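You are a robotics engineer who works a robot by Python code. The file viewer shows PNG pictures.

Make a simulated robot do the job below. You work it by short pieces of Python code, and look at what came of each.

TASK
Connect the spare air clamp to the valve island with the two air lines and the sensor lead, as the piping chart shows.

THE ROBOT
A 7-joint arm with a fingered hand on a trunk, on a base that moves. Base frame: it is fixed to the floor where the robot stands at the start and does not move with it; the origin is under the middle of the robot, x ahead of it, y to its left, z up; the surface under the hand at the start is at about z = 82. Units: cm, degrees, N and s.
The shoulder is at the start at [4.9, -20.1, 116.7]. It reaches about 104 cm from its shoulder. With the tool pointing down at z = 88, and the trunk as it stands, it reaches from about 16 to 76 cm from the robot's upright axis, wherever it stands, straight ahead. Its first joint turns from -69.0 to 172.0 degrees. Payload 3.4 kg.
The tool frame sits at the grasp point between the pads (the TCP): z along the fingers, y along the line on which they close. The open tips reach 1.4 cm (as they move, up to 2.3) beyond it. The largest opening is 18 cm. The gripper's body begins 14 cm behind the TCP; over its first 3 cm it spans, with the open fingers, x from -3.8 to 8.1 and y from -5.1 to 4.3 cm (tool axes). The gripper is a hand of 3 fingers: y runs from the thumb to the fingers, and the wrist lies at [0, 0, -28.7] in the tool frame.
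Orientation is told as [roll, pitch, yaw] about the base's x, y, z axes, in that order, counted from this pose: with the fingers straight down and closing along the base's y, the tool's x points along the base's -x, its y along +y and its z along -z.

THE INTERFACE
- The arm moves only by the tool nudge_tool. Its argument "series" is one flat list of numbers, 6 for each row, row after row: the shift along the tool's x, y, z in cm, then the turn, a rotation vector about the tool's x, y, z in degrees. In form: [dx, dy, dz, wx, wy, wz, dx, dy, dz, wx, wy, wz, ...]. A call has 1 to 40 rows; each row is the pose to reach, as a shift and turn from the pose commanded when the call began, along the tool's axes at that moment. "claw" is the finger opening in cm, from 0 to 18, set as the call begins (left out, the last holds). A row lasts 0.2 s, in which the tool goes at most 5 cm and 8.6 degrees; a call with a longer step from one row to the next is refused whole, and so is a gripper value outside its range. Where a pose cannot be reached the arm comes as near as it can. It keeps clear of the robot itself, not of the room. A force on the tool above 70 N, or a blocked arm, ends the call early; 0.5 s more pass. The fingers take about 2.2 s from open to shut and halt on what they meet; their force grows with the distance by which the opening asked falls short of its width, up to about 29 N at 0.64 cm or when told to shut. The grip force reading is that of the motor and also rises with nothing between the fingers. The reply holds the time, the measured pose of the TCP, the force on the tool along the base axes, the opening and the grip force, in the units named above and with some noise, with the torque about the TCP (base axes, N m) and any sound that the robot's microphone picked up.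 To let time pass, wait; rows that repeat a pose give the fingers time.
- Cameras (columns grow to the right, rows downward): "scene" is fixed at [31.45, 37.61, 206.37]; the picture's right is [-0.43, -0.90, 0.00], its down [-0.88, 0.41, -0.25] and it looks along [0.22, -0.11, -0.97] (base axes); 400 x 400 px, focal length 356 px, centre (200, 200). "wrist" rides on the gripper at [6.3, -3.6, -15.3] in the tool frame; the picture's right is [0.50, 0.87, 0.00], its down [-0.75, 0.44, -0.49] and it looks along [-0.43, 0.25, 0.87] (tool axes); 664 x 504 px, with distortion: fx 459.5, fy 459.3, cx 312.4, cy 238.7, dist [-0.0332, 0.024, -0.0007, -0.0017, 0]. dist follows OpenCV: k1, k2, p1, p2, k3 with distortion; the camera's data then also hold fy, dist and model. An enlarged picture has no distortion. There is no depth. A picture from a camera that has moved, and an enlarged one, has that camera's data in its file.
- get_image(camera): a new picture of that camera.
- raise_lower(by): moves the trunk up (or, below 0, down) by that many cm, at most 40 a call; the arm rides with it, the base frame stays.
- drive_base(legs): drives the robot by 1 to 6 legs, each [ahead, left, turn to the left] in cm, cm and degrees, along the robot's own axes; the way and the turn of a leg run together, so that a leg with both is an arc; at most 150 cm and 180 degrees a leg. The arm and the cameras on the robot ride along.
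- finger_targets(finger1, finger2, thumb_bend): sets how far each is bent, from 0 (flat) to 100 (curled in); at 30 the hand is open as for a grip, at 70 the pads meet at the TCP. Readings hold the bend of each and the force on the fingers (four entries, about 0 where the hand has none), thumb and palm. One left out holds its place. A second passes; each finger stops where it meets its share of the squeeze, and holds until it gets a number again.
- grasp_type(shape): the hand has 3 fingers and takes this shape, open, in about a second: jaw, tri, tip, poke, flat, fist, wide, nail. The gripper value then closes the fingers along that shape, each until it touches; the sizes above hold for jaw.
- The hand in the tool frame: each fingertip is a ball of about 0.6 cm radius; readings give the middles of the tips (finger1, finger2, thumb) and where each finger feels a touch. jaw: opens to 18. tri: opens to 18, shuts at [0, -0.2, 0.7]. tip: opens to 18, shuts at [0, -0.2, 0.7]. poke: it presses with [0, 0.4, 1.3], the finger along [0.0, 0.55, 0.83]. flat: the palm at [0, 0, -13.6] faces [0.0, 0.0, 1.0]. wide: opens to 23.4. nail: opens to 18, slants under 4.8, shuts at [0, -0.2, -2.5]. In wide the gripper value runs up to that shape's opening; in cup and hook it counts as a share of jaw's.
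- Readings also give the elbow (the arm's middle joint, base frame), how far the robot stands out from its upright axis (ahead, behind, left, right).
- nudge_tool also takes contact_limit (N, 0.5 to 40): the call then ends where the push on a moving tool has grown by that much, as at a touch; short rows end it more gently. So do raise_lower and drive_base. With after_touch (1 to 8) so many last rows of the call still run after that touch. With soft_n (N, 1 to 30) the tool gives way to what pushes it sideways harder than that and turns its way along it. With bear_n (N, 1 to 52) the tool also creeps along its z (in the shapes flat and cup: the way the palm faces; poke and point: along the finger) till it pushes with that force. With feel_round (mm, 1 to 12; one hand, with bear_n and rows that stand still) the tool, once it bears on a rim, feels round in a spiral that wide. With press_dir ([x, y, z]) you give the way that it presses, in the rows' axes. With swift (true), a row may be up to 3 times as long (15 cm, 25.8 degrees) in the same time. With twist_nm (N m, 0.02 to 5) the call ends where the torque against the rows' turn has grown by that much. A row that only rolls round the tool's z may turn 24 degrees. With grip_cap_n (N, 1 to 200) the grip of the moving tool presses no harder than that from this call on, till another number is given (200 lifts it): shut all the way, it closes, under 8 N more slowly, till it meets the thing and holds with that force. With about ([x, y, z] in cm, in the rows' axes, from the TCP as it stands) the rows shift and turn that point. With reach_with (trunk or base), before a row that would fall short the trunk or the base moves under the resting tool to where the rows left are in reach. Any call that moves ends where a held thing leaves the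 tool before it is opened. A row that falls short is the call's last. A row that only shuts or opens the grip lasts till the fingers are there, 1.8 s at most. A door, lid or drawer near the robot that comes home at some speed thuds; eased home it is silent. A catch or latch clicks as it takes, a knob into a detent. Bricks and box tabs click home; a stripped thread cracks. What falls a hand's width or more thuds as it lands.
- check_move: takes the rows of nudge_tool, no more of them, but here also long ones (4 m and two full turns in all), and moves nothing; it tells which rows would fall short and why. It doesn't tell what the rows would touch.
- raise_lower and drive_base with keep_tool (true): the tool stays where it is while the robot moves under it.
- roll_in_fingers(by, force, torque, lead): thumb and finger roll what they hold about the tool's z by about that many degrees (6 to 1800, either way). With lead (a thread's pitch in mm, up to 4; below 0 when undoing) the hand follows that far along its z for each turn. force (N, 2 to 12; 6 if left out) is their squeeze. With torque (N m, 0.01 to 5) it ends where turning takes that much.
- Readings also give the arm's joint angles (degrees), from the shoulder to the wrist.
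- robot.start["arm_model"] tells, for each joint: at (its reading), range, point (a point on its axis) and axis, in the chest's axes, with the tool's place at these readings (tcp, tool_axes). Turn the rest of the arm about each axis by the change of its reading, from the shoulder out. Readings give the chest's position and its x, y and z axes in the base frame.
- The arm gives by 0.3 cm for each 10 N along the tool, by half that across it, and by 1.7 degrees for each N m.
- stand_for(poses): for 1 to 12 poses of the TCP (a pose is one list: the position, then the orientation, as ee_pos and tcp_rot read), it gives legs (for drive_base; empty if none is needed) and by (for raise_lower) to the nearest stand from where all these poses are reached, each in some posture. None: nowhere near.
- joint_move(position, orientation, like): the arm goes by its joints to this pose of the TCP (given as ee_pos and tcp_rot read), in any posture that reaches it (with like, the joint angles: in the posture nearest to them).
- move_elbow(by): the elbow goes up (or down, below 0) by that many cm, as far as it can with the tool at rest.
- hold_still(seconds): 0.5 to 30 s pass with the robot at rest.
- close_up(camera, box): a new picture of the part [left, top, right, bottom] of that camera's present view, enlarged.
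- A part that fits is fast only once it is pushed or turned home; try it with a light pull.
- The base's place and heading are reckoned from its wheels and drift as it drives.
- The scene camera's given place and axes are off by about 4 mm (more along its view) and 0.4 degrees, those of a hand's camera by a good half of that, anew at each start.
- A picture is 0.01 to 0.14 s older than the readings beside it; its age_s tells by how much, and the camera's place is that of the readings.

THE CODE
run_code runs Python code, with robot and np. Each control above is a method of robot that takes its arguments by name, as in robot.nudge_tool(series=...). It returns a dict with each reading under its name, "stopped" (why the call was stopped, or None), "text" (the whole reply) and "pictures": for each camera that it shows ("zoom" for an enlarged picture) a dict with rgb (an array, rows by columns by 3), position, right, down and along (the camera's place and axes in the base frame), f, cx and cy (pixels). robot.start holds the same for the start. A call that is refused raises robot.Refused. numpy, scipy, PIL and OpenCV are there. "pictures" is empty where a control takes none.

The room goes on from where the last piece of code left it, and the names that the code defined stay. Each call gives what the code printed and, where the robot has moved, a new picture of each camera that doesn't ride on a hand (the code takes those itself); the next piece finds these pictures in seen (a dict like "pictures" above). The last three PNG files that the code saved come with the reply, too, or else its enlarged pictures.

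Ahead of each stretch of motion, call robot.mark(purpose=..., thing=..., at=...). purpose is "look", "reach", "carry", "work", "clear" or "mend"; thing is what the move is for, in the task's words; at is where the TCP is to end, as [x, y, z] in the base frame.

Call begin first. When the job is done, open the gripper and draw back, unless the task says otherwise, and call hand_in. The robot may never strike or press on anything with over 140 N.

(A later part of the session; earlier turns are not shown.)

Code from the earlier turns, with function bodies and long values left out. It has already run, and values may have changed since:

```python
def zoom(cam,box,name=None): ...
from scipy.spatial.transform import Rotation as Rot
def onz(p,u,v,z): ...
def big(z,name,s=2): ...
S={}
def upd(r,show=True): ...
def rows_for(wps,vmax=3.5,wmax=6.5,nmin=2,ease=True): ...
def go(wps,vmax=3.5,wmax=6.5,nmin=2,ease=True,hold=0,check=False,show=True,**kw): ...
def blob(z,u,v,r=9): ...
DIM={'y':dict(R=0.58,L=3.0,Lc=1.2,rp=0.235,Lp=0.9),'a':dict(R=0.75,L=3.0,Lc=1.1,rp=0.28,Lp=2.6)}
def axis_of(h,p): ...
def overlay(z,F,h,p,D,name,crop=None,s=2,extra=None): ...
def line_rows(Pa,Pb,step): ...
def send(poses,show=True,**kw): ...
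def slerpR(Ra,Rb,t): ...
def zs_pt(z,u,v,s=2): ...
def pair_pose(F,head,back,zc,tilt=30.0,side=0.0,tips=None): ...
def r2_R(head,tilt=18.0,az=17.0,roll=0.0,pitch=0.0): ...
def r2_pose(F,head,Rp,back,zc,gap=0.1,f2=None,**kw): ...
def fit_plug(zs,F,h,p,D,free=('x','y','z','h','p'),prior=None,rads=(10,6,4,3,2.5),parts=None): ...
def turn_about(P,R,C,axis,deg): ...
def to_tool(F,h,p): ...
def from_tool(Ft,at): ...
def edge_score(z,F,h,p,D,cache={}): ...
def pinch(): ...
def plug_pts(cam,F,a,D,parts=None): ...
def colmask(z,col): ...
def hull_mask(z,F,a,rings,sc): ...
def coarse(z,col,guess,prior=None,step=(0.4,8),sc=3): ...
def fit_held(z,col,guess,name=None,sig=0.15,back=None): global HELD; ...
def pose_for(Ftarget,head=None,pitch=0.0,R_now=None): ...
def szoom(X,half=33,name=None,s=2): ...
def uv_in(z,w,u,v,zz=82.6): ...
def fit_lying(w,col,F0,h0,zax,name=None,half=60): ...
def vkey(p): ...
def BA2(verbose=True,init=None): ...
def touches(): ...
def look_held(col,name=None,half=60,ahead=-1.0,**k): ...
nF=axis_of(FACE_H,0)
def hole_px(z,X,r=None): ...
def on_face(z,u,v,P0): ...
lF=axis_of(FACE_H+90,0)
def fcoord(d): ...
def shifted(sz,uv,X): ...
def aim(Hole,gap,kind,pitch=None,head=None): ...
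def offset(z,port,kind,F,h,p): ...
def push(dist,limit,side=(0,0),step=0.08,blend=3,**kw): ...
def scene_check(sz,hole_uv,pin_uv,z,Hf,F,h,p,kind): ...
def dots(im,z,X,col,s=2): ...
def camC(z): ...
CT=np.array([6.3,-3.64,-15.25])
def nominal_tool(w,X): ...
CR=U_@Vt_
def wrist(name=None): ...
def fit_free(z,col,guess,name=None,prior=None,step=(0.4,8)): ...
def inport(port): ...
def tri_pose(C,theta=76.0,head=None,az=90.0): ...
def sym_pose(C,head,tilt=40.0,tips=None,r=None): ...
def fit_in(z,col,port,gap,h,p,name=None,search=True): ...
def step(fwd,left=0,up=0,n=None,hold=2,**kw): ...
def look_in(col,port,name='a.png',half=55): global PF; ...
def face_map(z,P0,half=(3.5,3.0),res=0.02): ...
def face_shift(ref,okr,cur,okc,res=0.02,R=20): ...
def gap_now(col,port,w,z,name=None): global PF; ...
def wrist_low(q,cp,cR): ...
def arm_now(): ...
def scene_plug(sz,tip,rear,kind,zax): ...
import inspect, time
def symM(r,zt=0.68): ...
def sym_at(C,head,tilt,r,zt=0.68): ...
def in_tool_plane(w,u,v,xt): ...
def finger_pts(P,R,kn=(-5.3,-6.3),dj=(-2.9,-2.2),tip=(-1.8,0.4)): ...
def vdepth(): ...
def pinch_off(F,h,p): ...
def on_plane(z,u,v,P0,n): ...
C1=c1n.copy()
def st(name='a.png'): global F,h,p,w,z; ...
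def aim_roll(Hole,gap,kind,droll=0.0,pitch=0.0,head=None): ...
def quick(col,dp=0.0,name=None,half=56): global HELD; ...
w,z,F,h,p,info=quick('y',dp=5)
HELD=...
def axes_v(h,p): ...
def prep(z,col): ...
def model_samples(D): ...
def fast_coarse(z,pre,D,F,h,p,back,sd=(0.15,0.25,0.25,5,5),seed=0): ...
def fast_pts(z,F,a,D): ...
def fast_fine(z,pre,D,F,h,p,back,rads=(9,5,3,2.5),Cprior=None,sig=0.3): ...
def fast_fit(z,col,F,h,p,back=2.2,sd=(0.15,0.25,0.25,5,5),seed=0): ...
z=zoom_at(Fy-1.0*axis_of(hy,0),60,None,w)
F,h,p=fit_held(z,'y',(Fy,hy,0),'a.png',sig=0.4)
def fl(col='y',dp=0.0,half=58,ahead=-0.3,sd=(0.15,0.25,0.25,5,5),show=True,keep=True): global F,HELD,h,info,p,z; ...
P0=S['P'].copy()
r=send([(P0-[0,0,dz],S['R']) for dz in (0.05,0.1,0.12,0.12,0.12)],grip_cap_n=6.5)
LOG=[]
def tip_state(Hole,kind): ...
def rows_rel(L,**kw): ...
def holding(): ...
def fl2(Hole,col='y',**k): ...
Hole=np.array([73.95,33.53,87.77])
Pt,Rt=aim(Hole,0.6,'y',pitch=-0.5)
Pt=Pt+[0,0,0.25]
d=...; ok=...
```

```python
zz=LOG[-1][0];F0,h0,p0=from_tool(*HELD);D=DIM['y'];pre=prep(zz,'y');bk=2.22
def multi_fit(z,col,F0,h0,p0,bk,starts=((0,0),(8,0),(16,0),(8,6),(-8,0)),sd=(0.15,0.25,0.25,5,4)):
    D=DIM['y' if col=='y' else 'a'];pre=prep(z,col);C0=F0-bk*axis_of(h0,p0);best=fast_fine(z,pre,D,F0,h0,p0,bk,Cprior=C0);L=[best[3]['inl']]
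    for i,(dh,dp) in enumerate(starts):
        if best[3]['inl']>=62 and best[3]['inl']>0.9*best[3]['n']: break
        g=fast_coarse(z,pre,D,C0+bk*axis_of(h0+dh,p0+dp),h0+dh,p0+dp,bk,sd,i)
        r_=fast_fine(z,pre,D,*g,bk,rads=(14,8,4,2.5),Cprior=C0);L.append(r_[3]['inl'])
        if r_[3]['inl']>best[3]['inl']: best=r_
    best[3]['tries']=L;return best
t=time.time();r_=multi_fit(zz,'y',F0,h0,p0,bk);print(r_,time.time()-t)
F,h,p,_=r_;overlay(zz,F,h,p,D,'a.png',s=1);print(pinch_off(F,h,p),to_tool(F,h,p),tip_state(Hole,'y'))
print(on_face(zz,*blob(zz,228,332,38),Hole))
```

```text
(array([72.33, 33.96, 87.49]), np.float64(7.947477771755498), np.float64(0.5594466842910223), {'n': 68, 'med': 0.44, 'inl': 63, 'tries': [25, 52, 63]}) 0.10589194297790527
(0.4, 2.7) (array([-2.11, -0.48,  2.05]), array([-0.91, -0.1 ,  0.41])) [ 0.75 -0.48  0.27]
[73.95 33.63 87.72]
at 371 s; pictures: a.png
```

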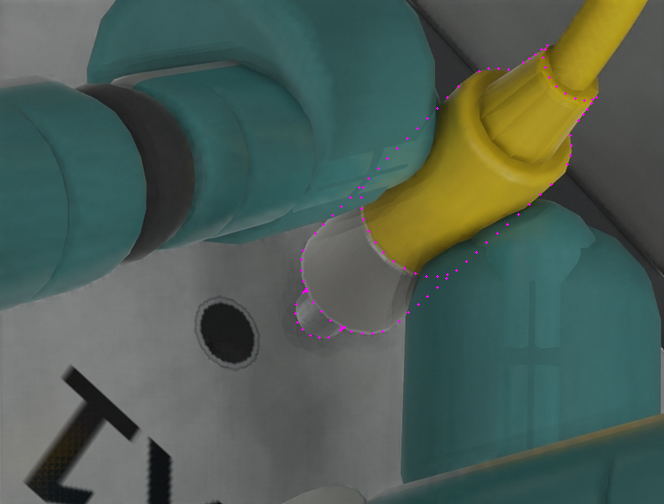

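```python
HELD=to_tool(F,h,p)
def fl(col='y',dp=0.0,half=58,ahead=-0.3,sd=(0.15,0.25,0.25,5,4),show=True,keep=True,starts=((0,0),(6,0),(-6,0),(0,6),(12,3))):
    """fast look: one enlarged picture, pose of hand and of the held plug"""
    global HELD,z,F,h,p,info
    X=CR.T@(HELD[0]+ahead*HELD[1]-CT);u=312.4+459.5*X[0]/X[2];v=238.7+459.3*X[1]/X[2];hx=half*664/504
    z=zoom('wrist',[int(round(u-hx)),int(round(v-half)),int(round(u+hx)),int(round(v+half))])
    U,_,Vt=np.linalg.svd(camC(z));S['R']=U@Vt@CR.T;S['P']=np.array(z['position'])-S['R']@CT
    F0,h0,p0=from_tool(*HELD);bk=float((F0-pinch())@axis_of(h0,p0));F0=F0+bk*(axis_of(h0,p0+dp)-axis_of(h0,p0));p0+=dp
    F,h,p,info=multi_fit(z,col,F0,h0,p0,bk,starts,sd);info['ok']=info['inl']>=42 and info['inl']>0.72*info['n']
    if keep and info['ok']: HELD=to_tool(F,h,p)
    if show: print('  look: front',F,'head %.1f pitch %.1f'%(h,p),info,'az %.1f'%np.degrees(np.arctan2(-HELD[1][1],-HELD[1][0])),'back %.2f'%((F-pinch())@axis_of(h,p)),pinch_off(F,h,p))
    return info['ok']
LOG=[];Hole=np.array([73.95,33.58,87.75])
ok,d=fl2(Hole)
if ok:
    Pt,Rt=aim(Hole-0.05*lF,0.35,'y',pitch=p,head=-1.0)
    send([(S['P']+(Pt-S['P'])*t,slerpR(S['R'],Rt,t)) for t in (0.5,1.0)],show=False);ok,d=fl2(Hole)
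if ok and holding():
    robot.mark(purpose='work',thing='sensor lead plug into X1',at=[float(x) for x in S['P']+1.8*nF])
    g,a_,b_=d
    rows_rel([(g-0.2,a_,b_),(g+0.2,a_,b_),(g+0.55,a_,b_+0.06)])
    ok,d=fl2(Hole)
    if ok and holding() and d[0]<-0.1 and np.hypot(*d[1:])<0.25:
        rows_rel([(0.4,0,0.15),(0.7,0,0.27),(1.0,0,0.35),(1.3,0,0.42)],grip_cap_n=18)
        ok,d=fl2(Hole,sd=(0.3,0.25,0.25,6,6))
        if ok and d[0]<-0.38 and holding(): rows_rel([(-0.45,0,-0.1),(-0.7,0,-0.15)],grip_cap_n=6)
for i,(zz,F_,h_,p_) in enumerate(LOG[-3:]): overlay(zz,F_,h_,p_,DIM['y'],'abc'[i]+'.png',s=1)
```

```text
look: front [72.33 33.96 87.51] head 8.1 pitch 0.8 {'n': 69, 'med': 0.46, 'inl': 63, 'tries': [63], 'ok': True} az 6.3 back 2.17 (0.4, 2.7)
  gap/left/up [ 0.74 -0.44  0.24]
  look: front [72.61 33.59 88.05] head 1.5 pitch 4.9 {'n': 70, 'med': 0.26, 'inl': 68, 'tries': [68], 'ok': True} az 4.1 back 2.20 (0.43, 2.6)
  gap/left/up [ 0.44 -0.   -0.35]
  t 373.2 F [-0.3, -0.1, 0.3] None ff 0.0 0.1 tips [[-0.43, 0.17, 0.44], [-0.03, -0.89, 0.74]] stopped in row 3: the held thing left the tool; the commanded pose is now the measured one []
  look: front [73.62 33.64 87.58] head 2.5 pitch -0.6 {'n': 18, 'med': 0.6, 'inl': 13, 'tries': [12, 13, 13, 10, 10, 9], 'ok': False} az 4.1 back 2.28 (0.35, 12.0)
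  gap/left/up [-0.57 -0.1   0.18]
at 374 s; pictures: scene, a.png, b.png, c.png
```

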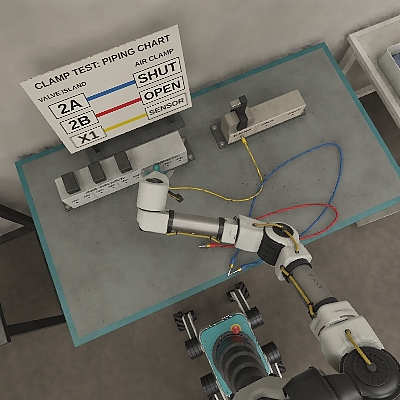

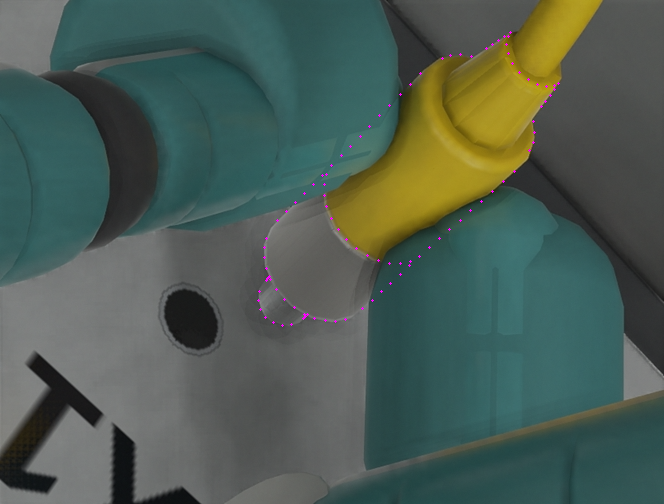

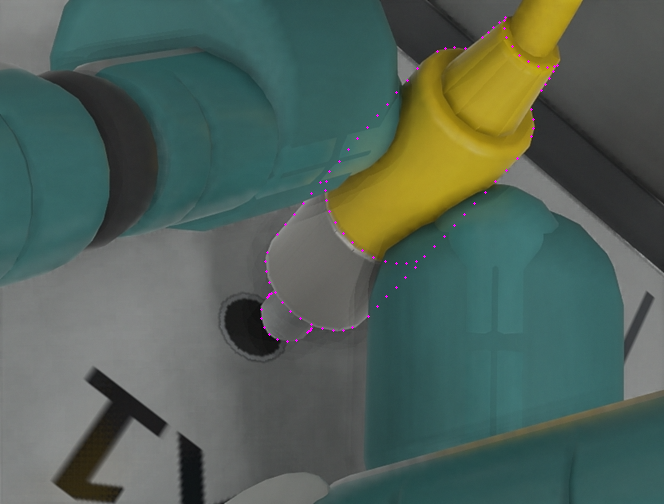

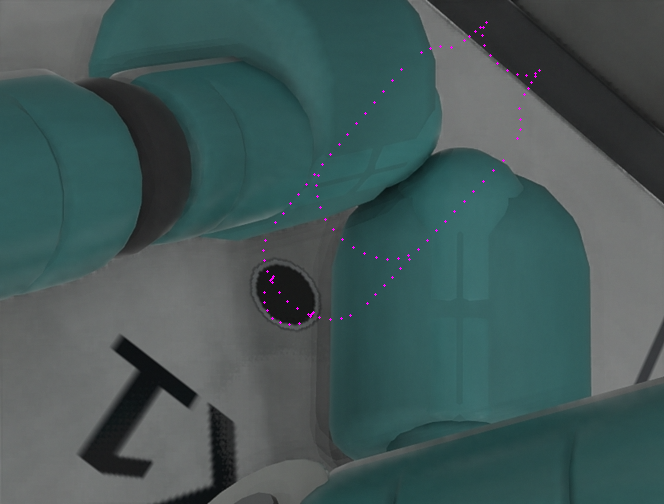

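```python
w=wrist('a.png')
s2=zoom('scene',[150,100,370,320]);big(s2,'b.png',2)
sc0=robot.start['pictures']['scene']
```

```text
at 374 s; pictures: a.png, b.png
```

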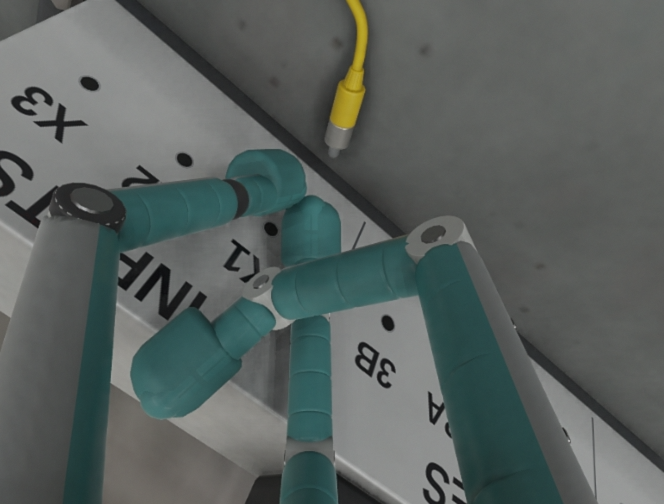

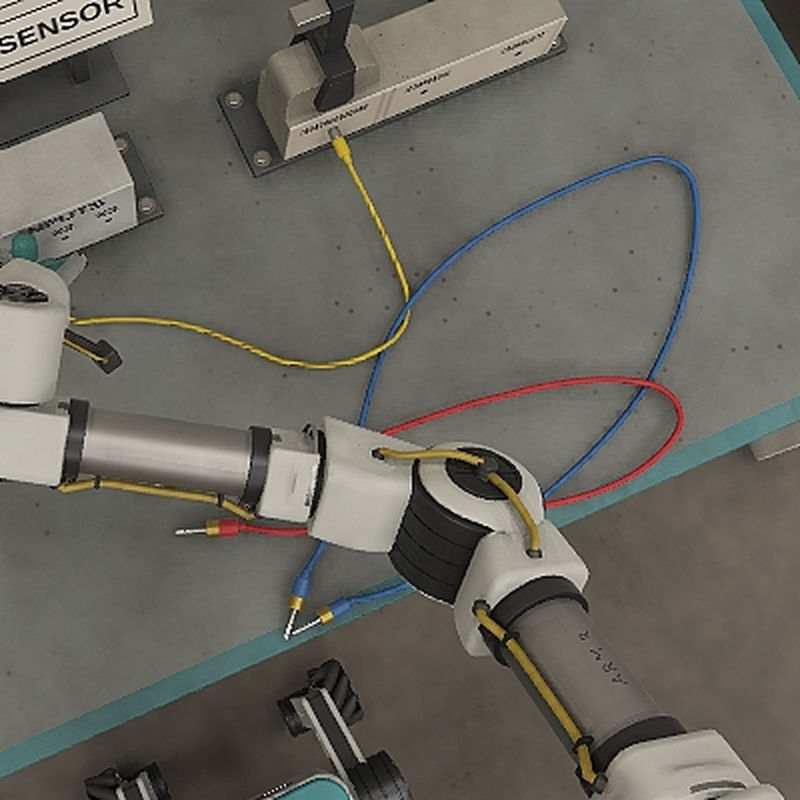

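```python
A=onz(w,337,140,82.6);B=onz(w,357,70,82.6);hd=np.degrees(np.arctan2(*(A-B)[[1,0]]))
Fy,hy,py=fit_lying(w,'y',A,hd,82.6)
KW=dict(tilt=27.0,az=14.0,roll=-5.0)
Pg,Rg=r2_pose(Fy,hy,0.59,2.25,82.85,gap=0.0,f2=(-0.5,0.3,0.62),**KW)
robot.mark(purpose='mend',thing='sensor lead, second plug',at=[float(x) for x in Pg])
r=upd(robot.finger_targets(finger1=100,finger2=70,thumb_bend=62))
go([(S['P']+[-1.8,0,-0.5],slerpR(S['R'],Rg,0.35)),(Pg+[0,0,1.4]+0.15*axis_of(hy+90,0),Rg)],vmax=1.4,wmax=6,grip_cap_n=7)
w=wrist();Fy,hy,p=fit_lying(w,'y',Fy,hy,82.58,'a.png')
Pg,Rg=r2_pose(Fy,hy,0.59,2.25,Fy[2]+0.36,gap=0.0,**KW)
send([(q,Rg) for q in line_rows(S['P'],Pg+[0,0,0.3],0.3)+line_rows(Pg+[0,0,0.3],Pg-[0,0,0.5],0.08)],contact_limit=1.8);touches()
w=wrist();Fy,hy,p=fit_lying(w,'y',Fy,hy,82.55)
r=upd(robot.finger_targets(finger1=100,finger2=70,thumb_bend=70)); print(r.get('mean force'));touches()
w=wrist();HELD=to_tool(Fy,hy,0.5);fl();overlay(z,F,h,p,DIM['y'],'a.png',s=1)
P1,R1=pose_for(np.array([68.0,48.0,F[2]+0.15]),head=32.0,pitch=p)
go([(P1,R1)],vmax=1.6,wmax=4,check=True)
```

```text
lying [72.22 33.7  82.6 ] 22.7 0.5 {'n': 107, 'med': 0.23, 'sd': array([0.03, 0.01, 0.03, 0.09, 0.28])} | tips [-0.53  0.73  5.49 -1.11 -0.27  5.26]
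t 375.5 P [70.78, 33.92, 88.52] rot [-11.4, -23.8, 9.3] F [0.3, 0.1, -0.3] T [0.01, 0.01, 0.02] open 7.08 gf 0.1 stopped None
   tips [[-3.8, -2.2, -6.87], [-0.57, 0.27, 0.84], [0.01, -2.29, 0.79]] bend [100.0, 70.0, 62.0] ff [0.1, 0.0, 0.0, 0.1, 0.1, 0.0] q [52.1, 7.4, -64.4, 76.1, 22.9, -89.0, -41.0]
t 377.6 P [69.07, 33.64, 84.58] rot [-12.6, -24.5, 40.6] F [0.3, -0.2, -0.1] T [0.0, -0.02, 0.03] open 7.1 gf 0.2 stopped None
   tips [[-3.8, -2.2, -6.87], [-0.57, 0.27, 0.84], [-0.04, -2.39, 0.67]] bend [100.0, 70.0, 62.0] ff [0.0, 0.0, 0.0, 0.1, 0.0, 0.0] q [48.8, 18.8, -67.8, 86.0, 30.4, -73.6, -67.2]
lying [72.11 33.54 82.52] 22.4 0.7 {'n': 101, 'med': 0.23, 'sd': array([0.03, 0.02, 0.03, 0.08, 0.24])} | tips [-2.08  1.36  1.48 -2.03 -1.32  1.94]
t 380.8 P [69.16, 33.31, 83.3] rot [-12.1, -24.9, 40.5] F [-0.4, 1.1, 1.7] T [0.05, -0.03, 0.02] open 7.1 gf 1.0 stopped stopped in row 13: the force on the tool changed by as much as was asked; the commanded pose now lies on the row's line, as far along as the tool got
   tips [[-3.8, -2.2, -6.87], [-0.67, 0.28, 0.76], [-0.04, -2.39, 0.67]] bend [100.0, 70.0, 62.0] ff [0.1, 2.6, 0.0, 0.0, 0.1, 0.0] q [47.8, 18.9, -67.9, 84.9, 29.9, -71.3, -67.4]
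   touch 1 tip [69.8  34.01 82.85] d [-0.04  0.06 -0.78]
lying [72.15 33.73 82.62] 22.7 0.5 {'n': 107, 'med': 0.23, 'sd': array([0.03, 0.02, 0.02, 0.08, 0.23])} | tips [-2.12  1.26  0.31 -2.13 -1.47  0.64]
t 382.1 P [69.11, 33.29, 83.39] rot [-12.3, -25.0, 40.5] F [-0.9, -1.6, 2.6] T [0.04, 0.03, 0.02] open 7.25 gf 5.7 stopped None
   tips [[-3.8, -2.2, -6.87], [-0.49, 0.5, 0.82], [-0.06, -1.44, 0.86]] bend [100.0, 70.0, 68.0] ff [0.1, 6.9, 0.1, 0.0, 4.5, 0.0] q [47.8, 18.9, -67.9, 85.0, 29.8, -71.5, -67.3]
[0.17, -0.27, 2.43]
   touch 1 tip [69.54 34.07 82.77] d [ 0.05 -0.09 -0.43]
   touch 2 tip [70.36 32.26 82.93] d [-0.1   0.4  -0.16]
  look: front [72.12 33.8  82.56] head 20.0 pitch 0.6 {'n': 67, 'med': 0.37, 'inl': 62, 'tries': [43, 60, 62], 'ok': True} az 16.9 back 2.16 (0.28, -4.5)
11 every row is in reach
fingertips at the last pose, as now bent (base frame): [[66.0, 46.9, 91.5], [65.4, 47.8, 82.8], [66.6, 46.2, 82.9]]
at 382 s; pictures: scene, a.png
```

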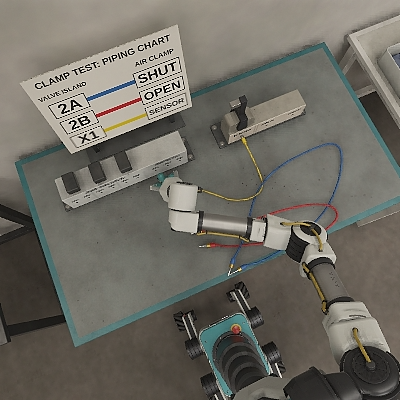

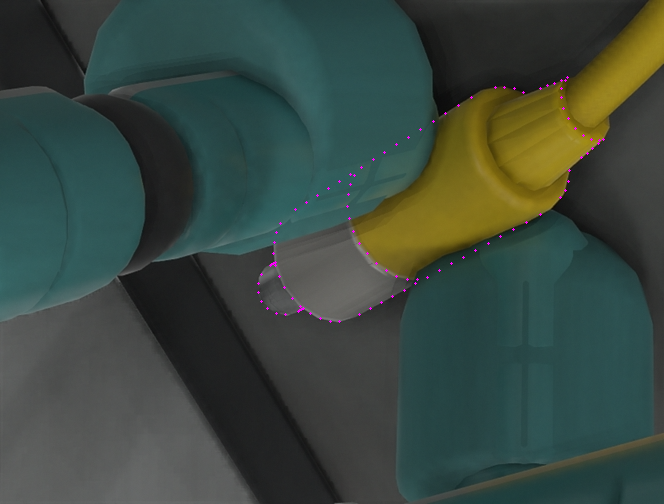

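```python
P1,R1=pose_for(np.array([68.0,48.0,F[2]+0.2]),head=36.0,pitch=p)
P1,R1=turn_about(P1,R1,P1+R1@HELD[0],axis_of(36,0),3.0)
robot.mark(purpose='mend',thing='sensor lead, slack for X1',at=[float(x) for x in P1])
go([(S['P']*0.7+P1*0.3+[-1.2,0,0.05],slerpR(S['R'],R1,0.7)),(P1,R1)],vmax=1.7,wmax=4);touches();print(S['r']['ft_force'])
fl();overlay(z,F,h,p,DIM['y'],'a.png',s=1)
s2=zoom('scene',[140,100,360,320]);big(s2,'b.png',2)
```

```text
t 384.8 P [65.16, 46.8, 83.49] rot [-9.0, -25.8, 54.6] F [0.2, -1.2, -0.3] T [-0.02, 0.0, 0.02] open 7.26 gf 3.9 stopped None
   tips [[-3.8, -2.2, -6.87], [-0.64, 0.61, 0.91], [-0.01, -1.22, 0.88]] bend [100.0, 69.0, 68.0] ff [0.0, 3.9, 0.0, 0.0, 4.2, 0.1] q [49.6, 10.1, -72.0, 82.5, 34.6, -68.9, -75.5]
   touch 1 tip [65.37 47.89 82.87] d [ 0.23 -0.36 -0.15]
   touch 2 tip [66.43 46.27 82.88] d [-0.18  0.31 -0.11]
[0.2, -1.2, -0.3]
  look: front [67.79 48.08 82.56] head 31.9 pitch -0.8 {'n': 64, 'med': 0.36, 'inl': 58, 'tries': [37, 54, 55, 56, 55, 58], 'ok': True} az 20.9 back 2.18 (0.28, -0.3)
at 386 s; pictures: scene, a.png, b.png
```

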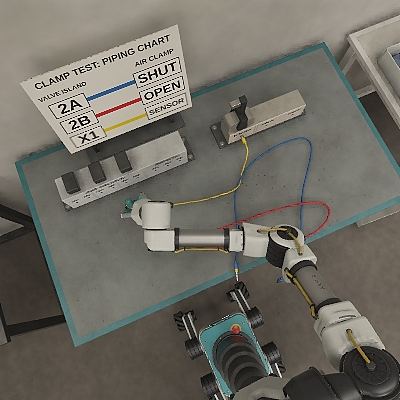

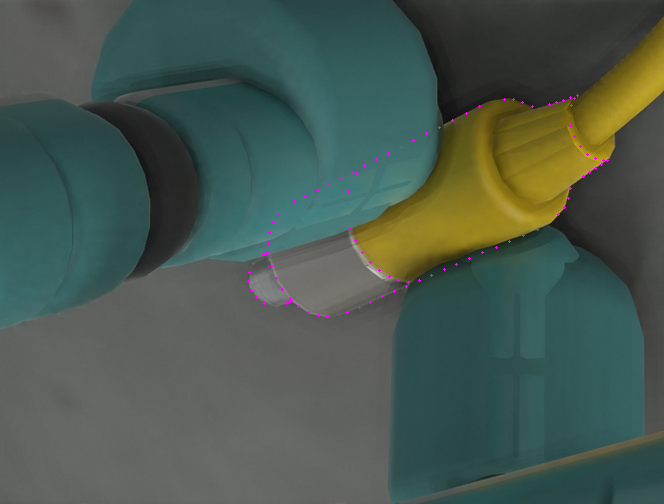

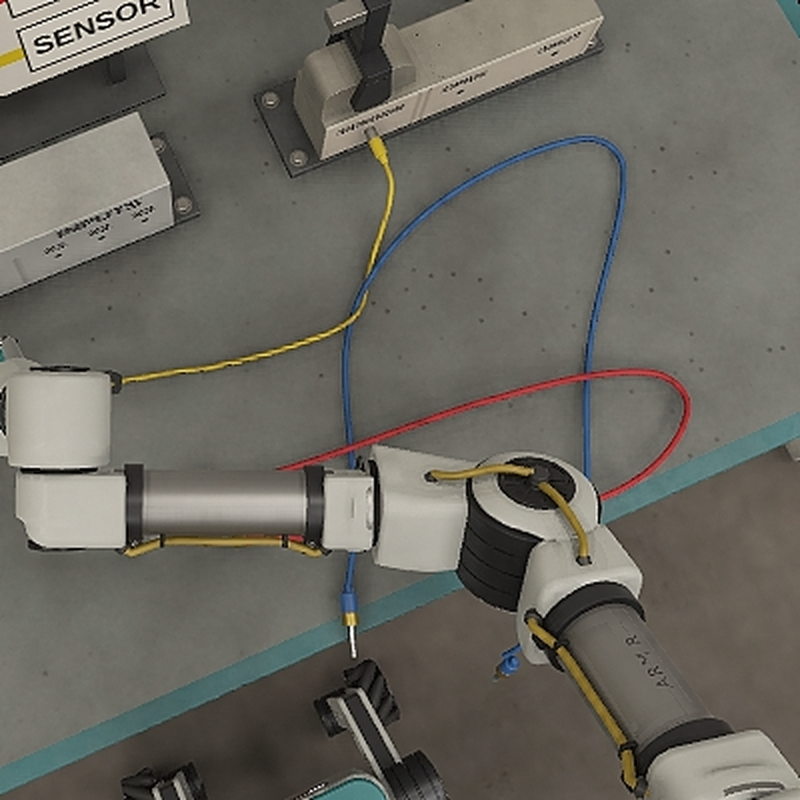

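```python
z0=F[2]+0.03
wps=[pose_for(np.array(q),head=hd,pitch=0.0) for q,hd in (([63.0,43.0,z0],18),([60.5,37.0,z0],-8),([64.5,34.0,z0],-10),([71.3,33.55,z0],-4))]
robot.mark(purpose='carry',thing='sensor lead plug to X1',at=[float(x) for x in wps[-1][0]])
go(wps,vmax=2.0,wmax=6,grip_cap_n=8.5);touches()
fl();overlay(z,F,h,p,DIM['y'],'a.png',s=1);w=wrist('c.png')
s2=zoom('scene',[140,100,360,320]);big(s2,'b.png',2)
```

```text
t 389.7 P [68.51, 33.93, 83.39] rot [-9.3, -26.4, 18.8] F [-0.6, 0.5, 1.1] T [0.0, 0.02, -0.01] open 7.18 gf 4.5 stopped None
   tips [[-3.8, -2.2, -6.87], [-1.22, 0.8, 0.9], [0.04, -0.72, 0.67]] bend [100.0, 66.0, 69.0] ff [0.1, 4.4, 0.1, 0.0, 4.5, 0.1] q [44.9, 13.0, -64.7, 82.6, 20.4, -79.4, -47.6]
   touch 1 tip [69.77 35.04 83.02] d [-0.17 -0.46 -0.28]
   touch 2 tip [68.97 33.22 82.88] d [ 0.19  0.33 -0.08]
  look: front [71.4  32.94 82.49] head -30.4 pitch 0.4 {'n': 38, 'med': 0.12, 'inl': 36, 'tries': [12, 31, 28, 36, 9, 11], 'ok': False} az 20.9 back 2.21 (0.5, 4.0)
at 390 s; pictures: scene, a.png, c.png, b.png
```

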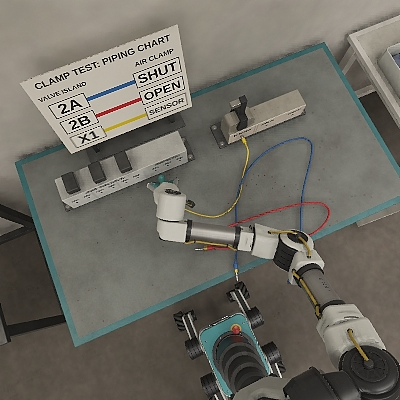

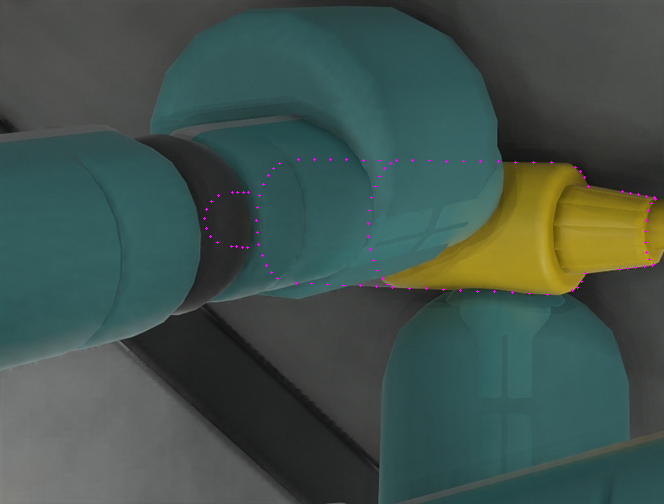

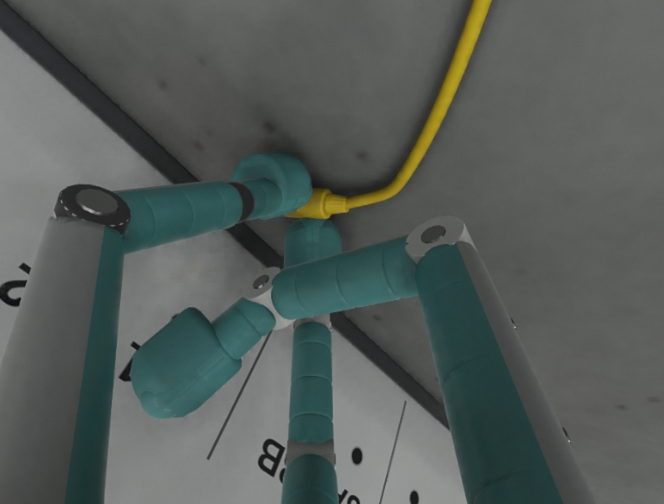

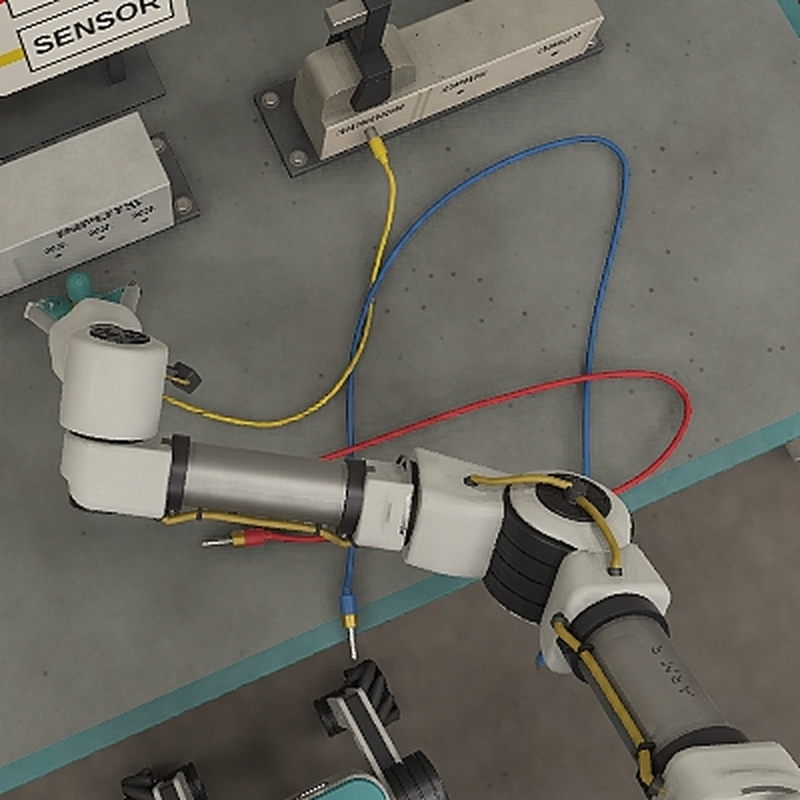

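```python
Fy,hy=F.copy(),h
r=upd(robot.finger_targets(finger1=100,finger2=65,thumb_bend=62))
w=wrist();Fy,hy,p=fit_lying(w,'y',Fy,hy,82.56,'a.png')
Pg,Rg=r2_pose(Fy,hy,0.59,2.25,82.85,gap=0.0,f2=(-0.5,0.3,0.7),**KW)
robot.mark(purpose='mend',thing='sensor lead, second plug',at=[float(x) for x in Pg])
go([(S['P']+[0,0,0.9],slerpR(S['R'],Rg,0.15)),(Pg+[0,0,1.3]+0.15*axis_of(hy+90,0),Rg)],vmax=1.0,wmax=6,check=True)
print(Pg)
```

```text
t 391.6 P [68.54, 33.94, 83.52] rot [-9.3, -26.4, 18.7] F [-1.2, -0.3, 0.5] T [0.02, -0.01, 0.01] open 7.06 gf 0.1 stopped None
   tips [[-3.8, -2.2, -6.87], [-1.27, 0.83, 0.97], [-0.03, -2.31, 0.73]] bend [100.0, 66.0, 62.0] ff [0.1, 0.0, 0.0, 0.0, 0.0, 0.0] q [44.9, 13.0, -64.7, 82.5, 20.3, -79.3, -47.6]
lying [71.48 32.84 82.5 ] -26.9 0.4 {'n': 103, 'med': 0.29, 'sd': array([0.03, 0.01, 0.02, 0.21, 0.26])} | tips [-2.32  1.25  0.49 -1.14 -1.92  0.6 ]
8 every row is in reach
fingertips at the last pose, as now bent (base frame): [[69.5, 34.5, 92.8], [71.0, 35.6, 84.4], [68.9, 32.7, 84.5]]
[69.23 34.89 83.32]
at 392 s; pictures: scene, a.png
```

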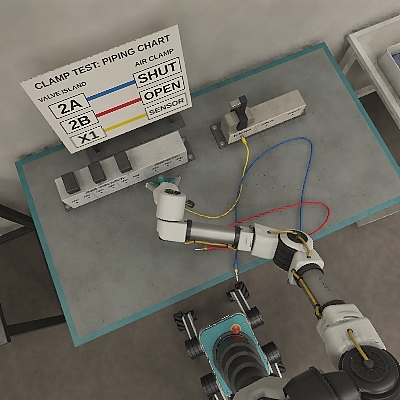

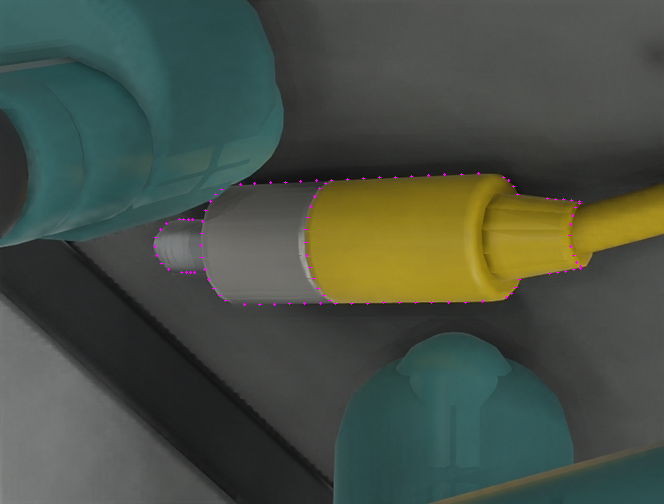

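```python
go([(S['P']+[0,0,0.9],slerpR(S['R'],Rg,0.15)),(Pg+[0,0,1.3]+0.1*axis_of(hy+90,0),Rg)],vmax=1.0,wmax=6,grip_cap_n=7)
r=upd(robot.finger_targets(finger1=100,finger2=70.3,thumb_bend=62))
w=wrist();Fy,hy,p=fit_lying(w,'y',Fy,hy,82.56,'a.png')
KW=dict(tilt=27.0,az=11.0,roll=-3.0)
Pg,Rg=r2_pose(Fy,hy,0.59,2.3,Fy[2]+0.36,gap=0.0,**KW)
L=line_rows(S['P'],Pg+[0,0,0.3],0.3)
send([(q,slerpR(S['R'],Rg,(i+1)/len(L))) for i,q in enumerate(L)]+[(q,Rg) for q in line_rows(Pg+[0,0,0.3],Pg-[0,0,0.5],0.08)],contact_limit=1.8);touches()
w=wrist();Fy,hy,p=fit_lying(w,'y',Fy,hy,82.55)
r=upd(robot.finger_targets(finger1=100,finger2=70.3,thumb_bend=70)); print(r.get('mean force'));touches()
w=wrist();HELD=to_tool(Fy,hy,0.5)
if fl():
    Pb,Rb=pose_for(np.array([71.4,33.55,F[2]+0.17]),head=2.0,pitch=p)
    robot.mark(purpose='carry',thing='sensor lead plug to X1',at=[float(x) for x in Pb])
    go([(Pb,Rb)],vmax=0.6,wmax=4.5,hold=2,grip_cap_n=8.5);touches()
    fl()
overlay(z,F,h,p,DIM['y'],'a.png',s=1);w=wrist('b.png')
```

```text
t 393.8 P [69.19, 35.26, 84.75] rot [-12.3, -24.6, -8.8] F [-0.3, -0.9, -0.1] T [0.03, -0.03, -0.01] open 7.05 gf 0.1 stopped None
   tips [[-3.8, -2.2, -6.87], [-1.47, 0.88, 0.7], [-0.06, -2.43, 0.75]] bend [100.0, 65.0, 62.0] ff [0.0, 0.0, 0.1, 0.1, 0.1, 0.0] q [49.2, -1.6, -63.0, 64.3, 14.0, -92.1, -25.3]
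t 394.8 P [69.19, 35.25, 84.76] rot [-12.2, -24.6, -8.6] F [0.6, 0.7, -0.8] T [0.02, -0.03, -0.01] open 7.05 gf 0.0 stopped None
   tips [[-3.8, -2.2, -6.87], [-0.7, 0.43, 0.69], [-0.06, -2.43, 0.75]] bend [100.0, 69.0, 62.0] ff [0.0, 0.0, 0.0, 0.0, 0.0, 0.1] q [49.2, -1.6, -63.0, 64.3, 13.9, -92.1, -25.3]
lying [71.36 32.99 82.64] -26.5 0.6 {'n': 103, 'med': 0.25, 'sd': array([0.03, 0.01, 0.03, 0.08, 0.27])} | tips [-2.22  1.45  1.66 -2.13 -1.47  1.89]
t 398.1 P [68.98, 35.06, 83.28] rot [-8.9, -26.1, -12.8] F [-0.1, -0.2, 2.6] T [0.02, 0.0, -0.01] open 7.05 gf 0.5 stopped stopped in row 14: the force on the tool changed by as much as was asked; the commanded pose now lies on the row's line, as far along as the tool got
   tips [[-3.8, -2.2, -6.87], [-0.51, 0.31, 0.79], [-0.06, -2.43, 0.75]] bend [100.0, 70.0, 62.0] ff [0.0, 2.1, 0.0, 0.0, 0.0, 0.0] q [47.2, -0.8, -62.3, 65.1, 12.2, -89.6, -21.7]
   touch 1 tip [69.82 35.06 82.76] d [ 0.17  0.17 -0.78]
lying [71.45 32.82 82.48] -26.1 0.5 {'n': 98, 'med': 0.28, 'sd': array([0.04, 0.01, 0.03, 0.09, 0.29])} | tips [-2.34  1.24  0.2  -2.31 -1.53  0.41]
t 399.2 P [68.94, 34.93, 83.29] rot [-9.1, -26.1, -12.8] F [-0.6, -1.6, 4.2] T [-0.12, 0.0, -0.01] open 7.31 gf 2.5 stopped None
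   tips [[-3.8, -2.2, -6.87], [-0.61, 0.33, 0.88], [-0.04, -1.92, 0.99]] bend [100.0, 70.0, 66.0] ff [0.0, 0.4, 0.0, 0.0, 4.0, 0.0] q [47.3, -0.9, -62.3, 65.0, 12.2, -89.8, -21.7]
[-0.25, -0.47, 2.49]
   touch 2 tip [68.81 32.85 82.7 ] d [-0.19 -0.28 -0.64]
  look: front [71.5  32.87 82.52] head -26.4 pitch 0.8 {'n': 88, 'med': 0.4, 'inl': 77, 'tries': [77, 76, 77, 74, 76, 76], 'ok': True} az 10.7 back 2.24 (0.23, 0.7)
t 402.1 P [68.05, 34.44, 83.46] rot [-8.8, -26.3, 15.8] F [-0.3, 0.8, 3.6] T [-0.1, -0.04, -0.01] open 7.31 gf 3.5 stopped None
   tips [[-3.8, -2.2, -6.87], [-0.58, 0.32, 0.67], [0.0, -1.74, 0.97]] bend [100.0, 70.0, 67.0] ff [0.0, 1.9, 0.0, 0.0, 5.0, 0.0] q [44.3, 11.9, -64.1, 82.2, 19.2, -80.8, -45.1]
   touch 1 tip [68.8  34.87 83.08] d [-0.04 -0.44 -0.28]
   touch 2 tip [68.85 32.73 82.84] d [-0.05  0.05 -0.5 ]
  look: front [71.35 33.46 82.62] head -4.0 pitch 0.8 {'n': 73, 'med': 0.4, 'inl': 67, 'tries': [41, 66, 67], 'ok': True} az 17.7 back 2.31 (0.34, 6.5)
at 402 s; pictures: scene, a.png, b.png
```

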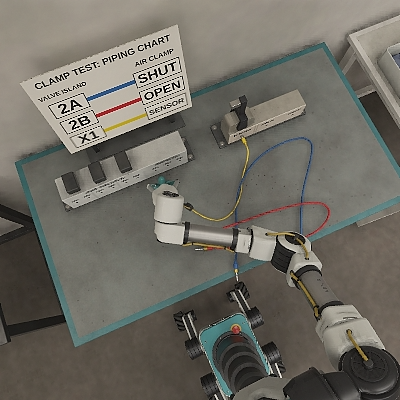

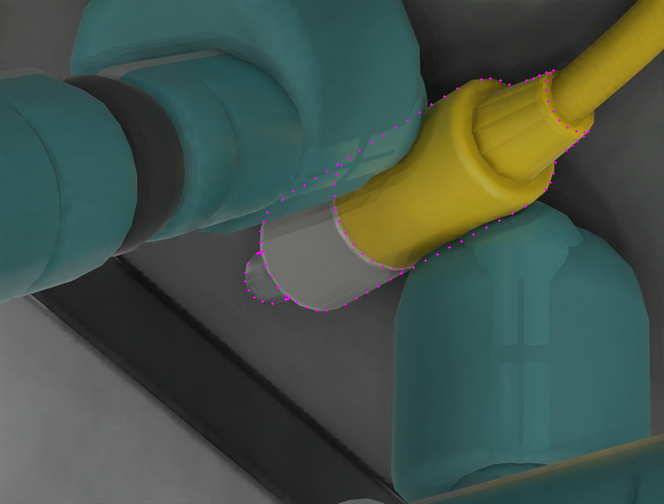

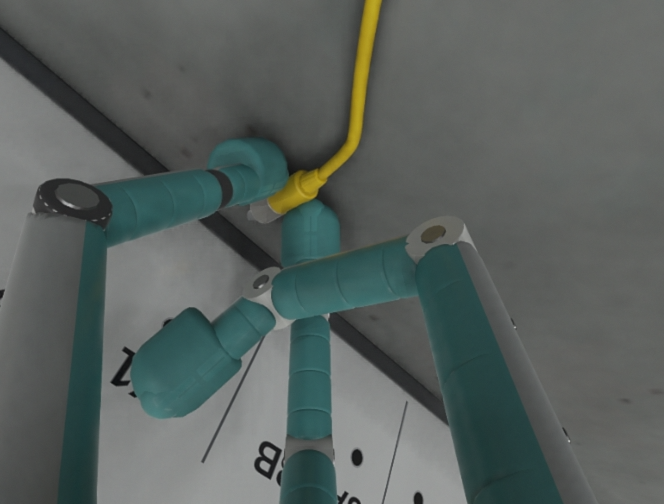

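```python
P0,R0=S['P'].copy(),S['R'].copy();poses=[]
for rl,dz in ((-3,0.0),(-6,0.02),(-6,0.02),(-6,0.02)):
    P_,R_=turn_about(P0,R0,F,axis_of(h,0),rl);poses.append((P_+[0,0,dz],R_))
send(poses,grip_cap_n=8.5);touches()
r=upd(robot.finger_targets(finger1=100,finger2=71.3,thumb_bend=71.3));touches()
fl()
P0=S['P'].copy()
r=send([(P0-[0,0,dz],S['R']) for dz in (0.15,0.3,0.4,0.4,0.4,0.4)]);touches();print(r.get('mean force'))
fl();overlay(z,F,h,p,DIM['y'],'a.png',s=1)
```

```text
t 403.7 P [68.28, 34.23, 83.3] rot [-15.0, -24.1, 18.1] F [0.0, 0.1, 2.1] T [-0.04, -0.05, 0.03] open 7.44 gf 2.5 stopped None
   tips [[-3.8, -2.2, -6.87], [-0.56, 0.37, 0.67], [0.06, -1.67, 1.08]] bend [100.0, 70.0, 68.0] ff [0.0, 2.6, 0.0, 0.0, 2.2, 0.0] q [46.2, 9.0, -66.8, 78.4, 17.4, -84.6, -45.2]
   touch 1 tip [69.   34.66 82.85] d [-0.08 -0.36 -0.42]
   touch 2 tip [69.05 32.49 82.72] d [ 0.14  0.49 -0.12]
t 404.6 P [68.28, 34.2, 83.26] rot [-15.0, -24.1, 18.1] F [0.2, -0.2, 2.9] T [0.02, -0.02, -0.01] open 7.33 gf 6.6 stopped None
   tips [[-3.8, -2.2, -6.87], [-0.52, 0.44, 0.59], [0.03, -1.37, 0.98]] bend [100.0, 70.0, 68.0] ff [0.1, 6.5, 0.0, 0.0, 6.5, 0.0] q [46.2, 9.0, -66.8, 78.4, 17.5, -84.6, -45.2]
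   touch 1 tip [68.91 34.69 82.85] d [-0.1  -0.39 -0.28]
   touch 2 tip [68.97 32.77 82.71] d [ 0.02  0.36 -0.07]
  look: front [71.24 33.58 82.47] head 0.3 pitch 1.2 {'n': 69, 'med': 0.43, 'inl': 63, 'tries': [33, 63], 'ok': True} az 12.7 back 2.37 (0.3, 4.3)
t 406.2 P [68.13, 34.41, 83.2] rot [-14.8, -24.2, 18.0] F [-1.0, -1.7, 8.2] T [0.01, -0.02, -0.04] open 7.3 gf 8.6 stopped None
   tips [[-3.8, -2.2, -6.87], [-0.52, 0.44, 0.59], [-0.01, -1.48, 0.89]] bend [100.0, 70.0, 68.0] ff [0.0, 11.0, 0.1, 0.0, 6.9, 0.0] q [46.2, 8.9, -66.9, 78.1, 17.3, -84.4, -45.2]
   touch 1 tip [68.76 34.9  82.79] d [ 0.01 -0.24 -0.43]
   touch 2 tip [68.84 32.9  82.76] d [ 0.07  0.36 -0.18]
[-1.05, -1.32, 7.16]
  look: front [71.34 33.76 82.45] head 0.4 pitch 1.3 {'n': 70, 'med': 0.47, 'inl': 62, 'tries': [61, 61, 62, 61, 61, 62], 'ok': True} az 12.6 back 2.36 (0.36, 0.7)
at 406 s; pictures: scene, a.png
```

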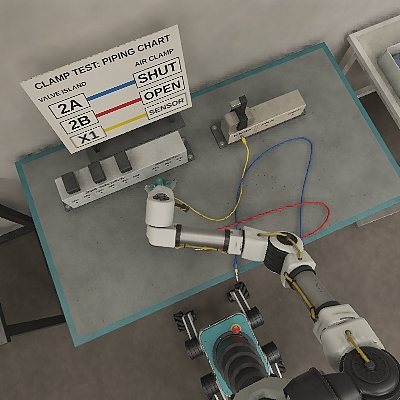

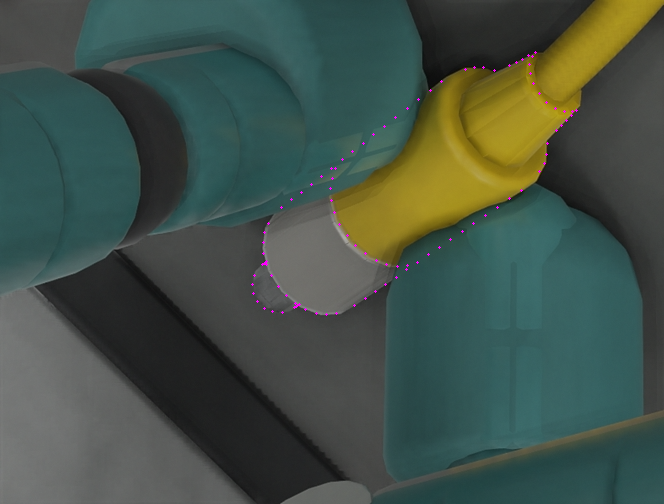

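```python
Ftop=C1+5.5*nF+0.95*lF+[0,0,0.62+0.35]
Pt,Rt=pose_for(Ftop,head=-2.0,pitch=p)
P0=S['P'].copy();Pu=np.array([P0[0]+0.4,Pt[1]+0.5,Pt[2]+0.5])
wps=[(P0+[0,-0.3,1.6],S['R']),(Pu+[-0.2,2.5,-3.0],slerpR(S['R'],Rt,0.6)),(Pu+[1.0,0,0.5],slerpR(S['R'],Rt,0.8)),(Pt+[-0.8,0,0.8],Rt),(Pt,Rt)]
for rw in rows_for(wps,4.2,6): print((S['P']+S['R']@rw[:3]+S['R']@Rot.from_rotvec(np.radians(rw[3:])).as_matrix()@HELD[0]).round(1),end=' ')
robot.mark(purpose='mend',thing='sensor lead plug, deeper grip at the island edge',at=[float(x) for x in Pt])
go(wps,vmax=4.2,wmax=6,grip_cap_n=7.5);touches()
def st(name='a.png'):
    ok=fl();print('   inset %.2f'%((F-2.2*axis_of(h,p)-C1)@lF));overlay(z,F,h,p,DIM['y'],name,s=1);return ok
st()
```

```text
[71.3 33.5 84. ] [71.3 32.2 86.3] [71.4 29.3 89.2] [71.5 26.2 92. ] [72.1 23.5 95.5] [74.7 22.5 96.3] [77.9 22.3 96.2] [79.  22.3 95.3] t 408.4 P [75.97, 22.97, 95.7] rot [-15.0, -23.8, 16.0] F [-0.8, 0.6, 2.3] T [0.02, 0.0, -0.03] open 7.26 gf 5.8 stopped None
   tips [[-3.8, -2.2, -6.87], [-0.53, 0.56, 0.67], [0.01, -1.29, 0.88]] bend [100.0, 70.0, 69.0] ff [0.0, 6.1, 0.1, 0.0, 5.1, 0.0] q [57.1, 15.9, -57.6, 78.0, 27.8, -89.7, -56.9]
   touch 1 tip [76.64 23.55 95.19] d [-0.01 -0.23 -0.21]
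   touch 2 tip [76.57 21.61 95.22] d [ 0.1   0.39 -0.16]
  look: front [78.92 22.21 95.01] head -6.6 pitch 0.6 {'n': 68, 'med': 0.45, 'inl': 62, 'tries': [48, 62], 'ok': True} az 18.0 back 2.28 (0.27, -1.0)
   inset 1.01
at 408 s; pictures: scene, a.png
```

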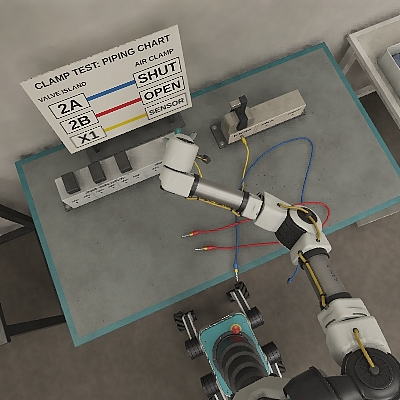

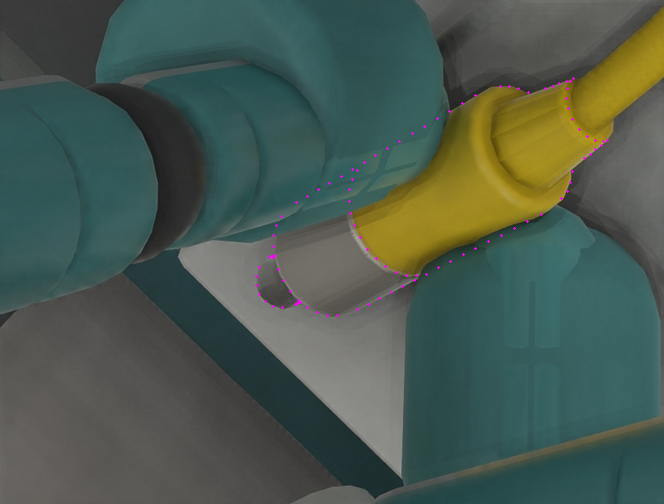

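```python
ins=(F-2.2*axis_of(h,p)-C1)@lF;Cp=F-2.2*axis_of(h,p)
P0,R0=S['P'].copy(),S['R'].copy();poses=[]
dd=0.16*lF+np.array([0,0,-0.987])
for s_,rl,pr in ((0.4,2,-0.1),(0.8,6,-0.1),(1,10,0.0),(1,10.5,0.15),(1,10.5,0.3),(1,10.5,0.42),(1,10.5,0.48),(1,10.5,0.48),(1,10.5,0.48)):
    P_,R_=turn_about(P0,R0,F,axis_of(h,0),rl);P_,R_=turn_about(P_,R_,Cp,[0,0,1],4.0*s_);poses.append((P_-s_*(ins-0.38)*lF+pr*dd,R_))
r=send(poses,grip_cap_n=6);touches();print(r.get('mean force'))
st()
```

```text
t 410.4 P [75.9, 22.16, 95.6] rot [-4.1, -27.9, 15.0] F [0.1, -0.4, 5.2] T [0.01, -0.04, -0.04] open 7.26 gf 5.3 stopped None
   tips [[-3.8, -2.2, -6.87], [-0.76, 0.8, 0.88], [-0.01, -1.15, 0.74]] bend [100.0, 68.0, 69.0] ff [0.0, 5.8, 0.0, 0.0, 4.9, 0.0] q [53.1, 21.2, -51.2, 83.5, 34.3, -82.7, -60.6]
   touch 1 tip [76.78 23.16 95.13] d [-0.09 -0.47 -0.02]
   touch 2 tip [76.52 21.08 95.03] d [ 0.11  0.5  -0.04]
[0.05, -0.48, 5.39]
  look: front [79.   21.88 94.97] head -10.2 pitch 0.8 {'n': 69, 'med': 0.45, 'inl': 64, 'tries': [19, 61, 61, 64], 'ok': True} az 26.1 back 2.35 (0.11, 2.9)
   inset 0.81
at 410 s; pictures: scene, a.png
```

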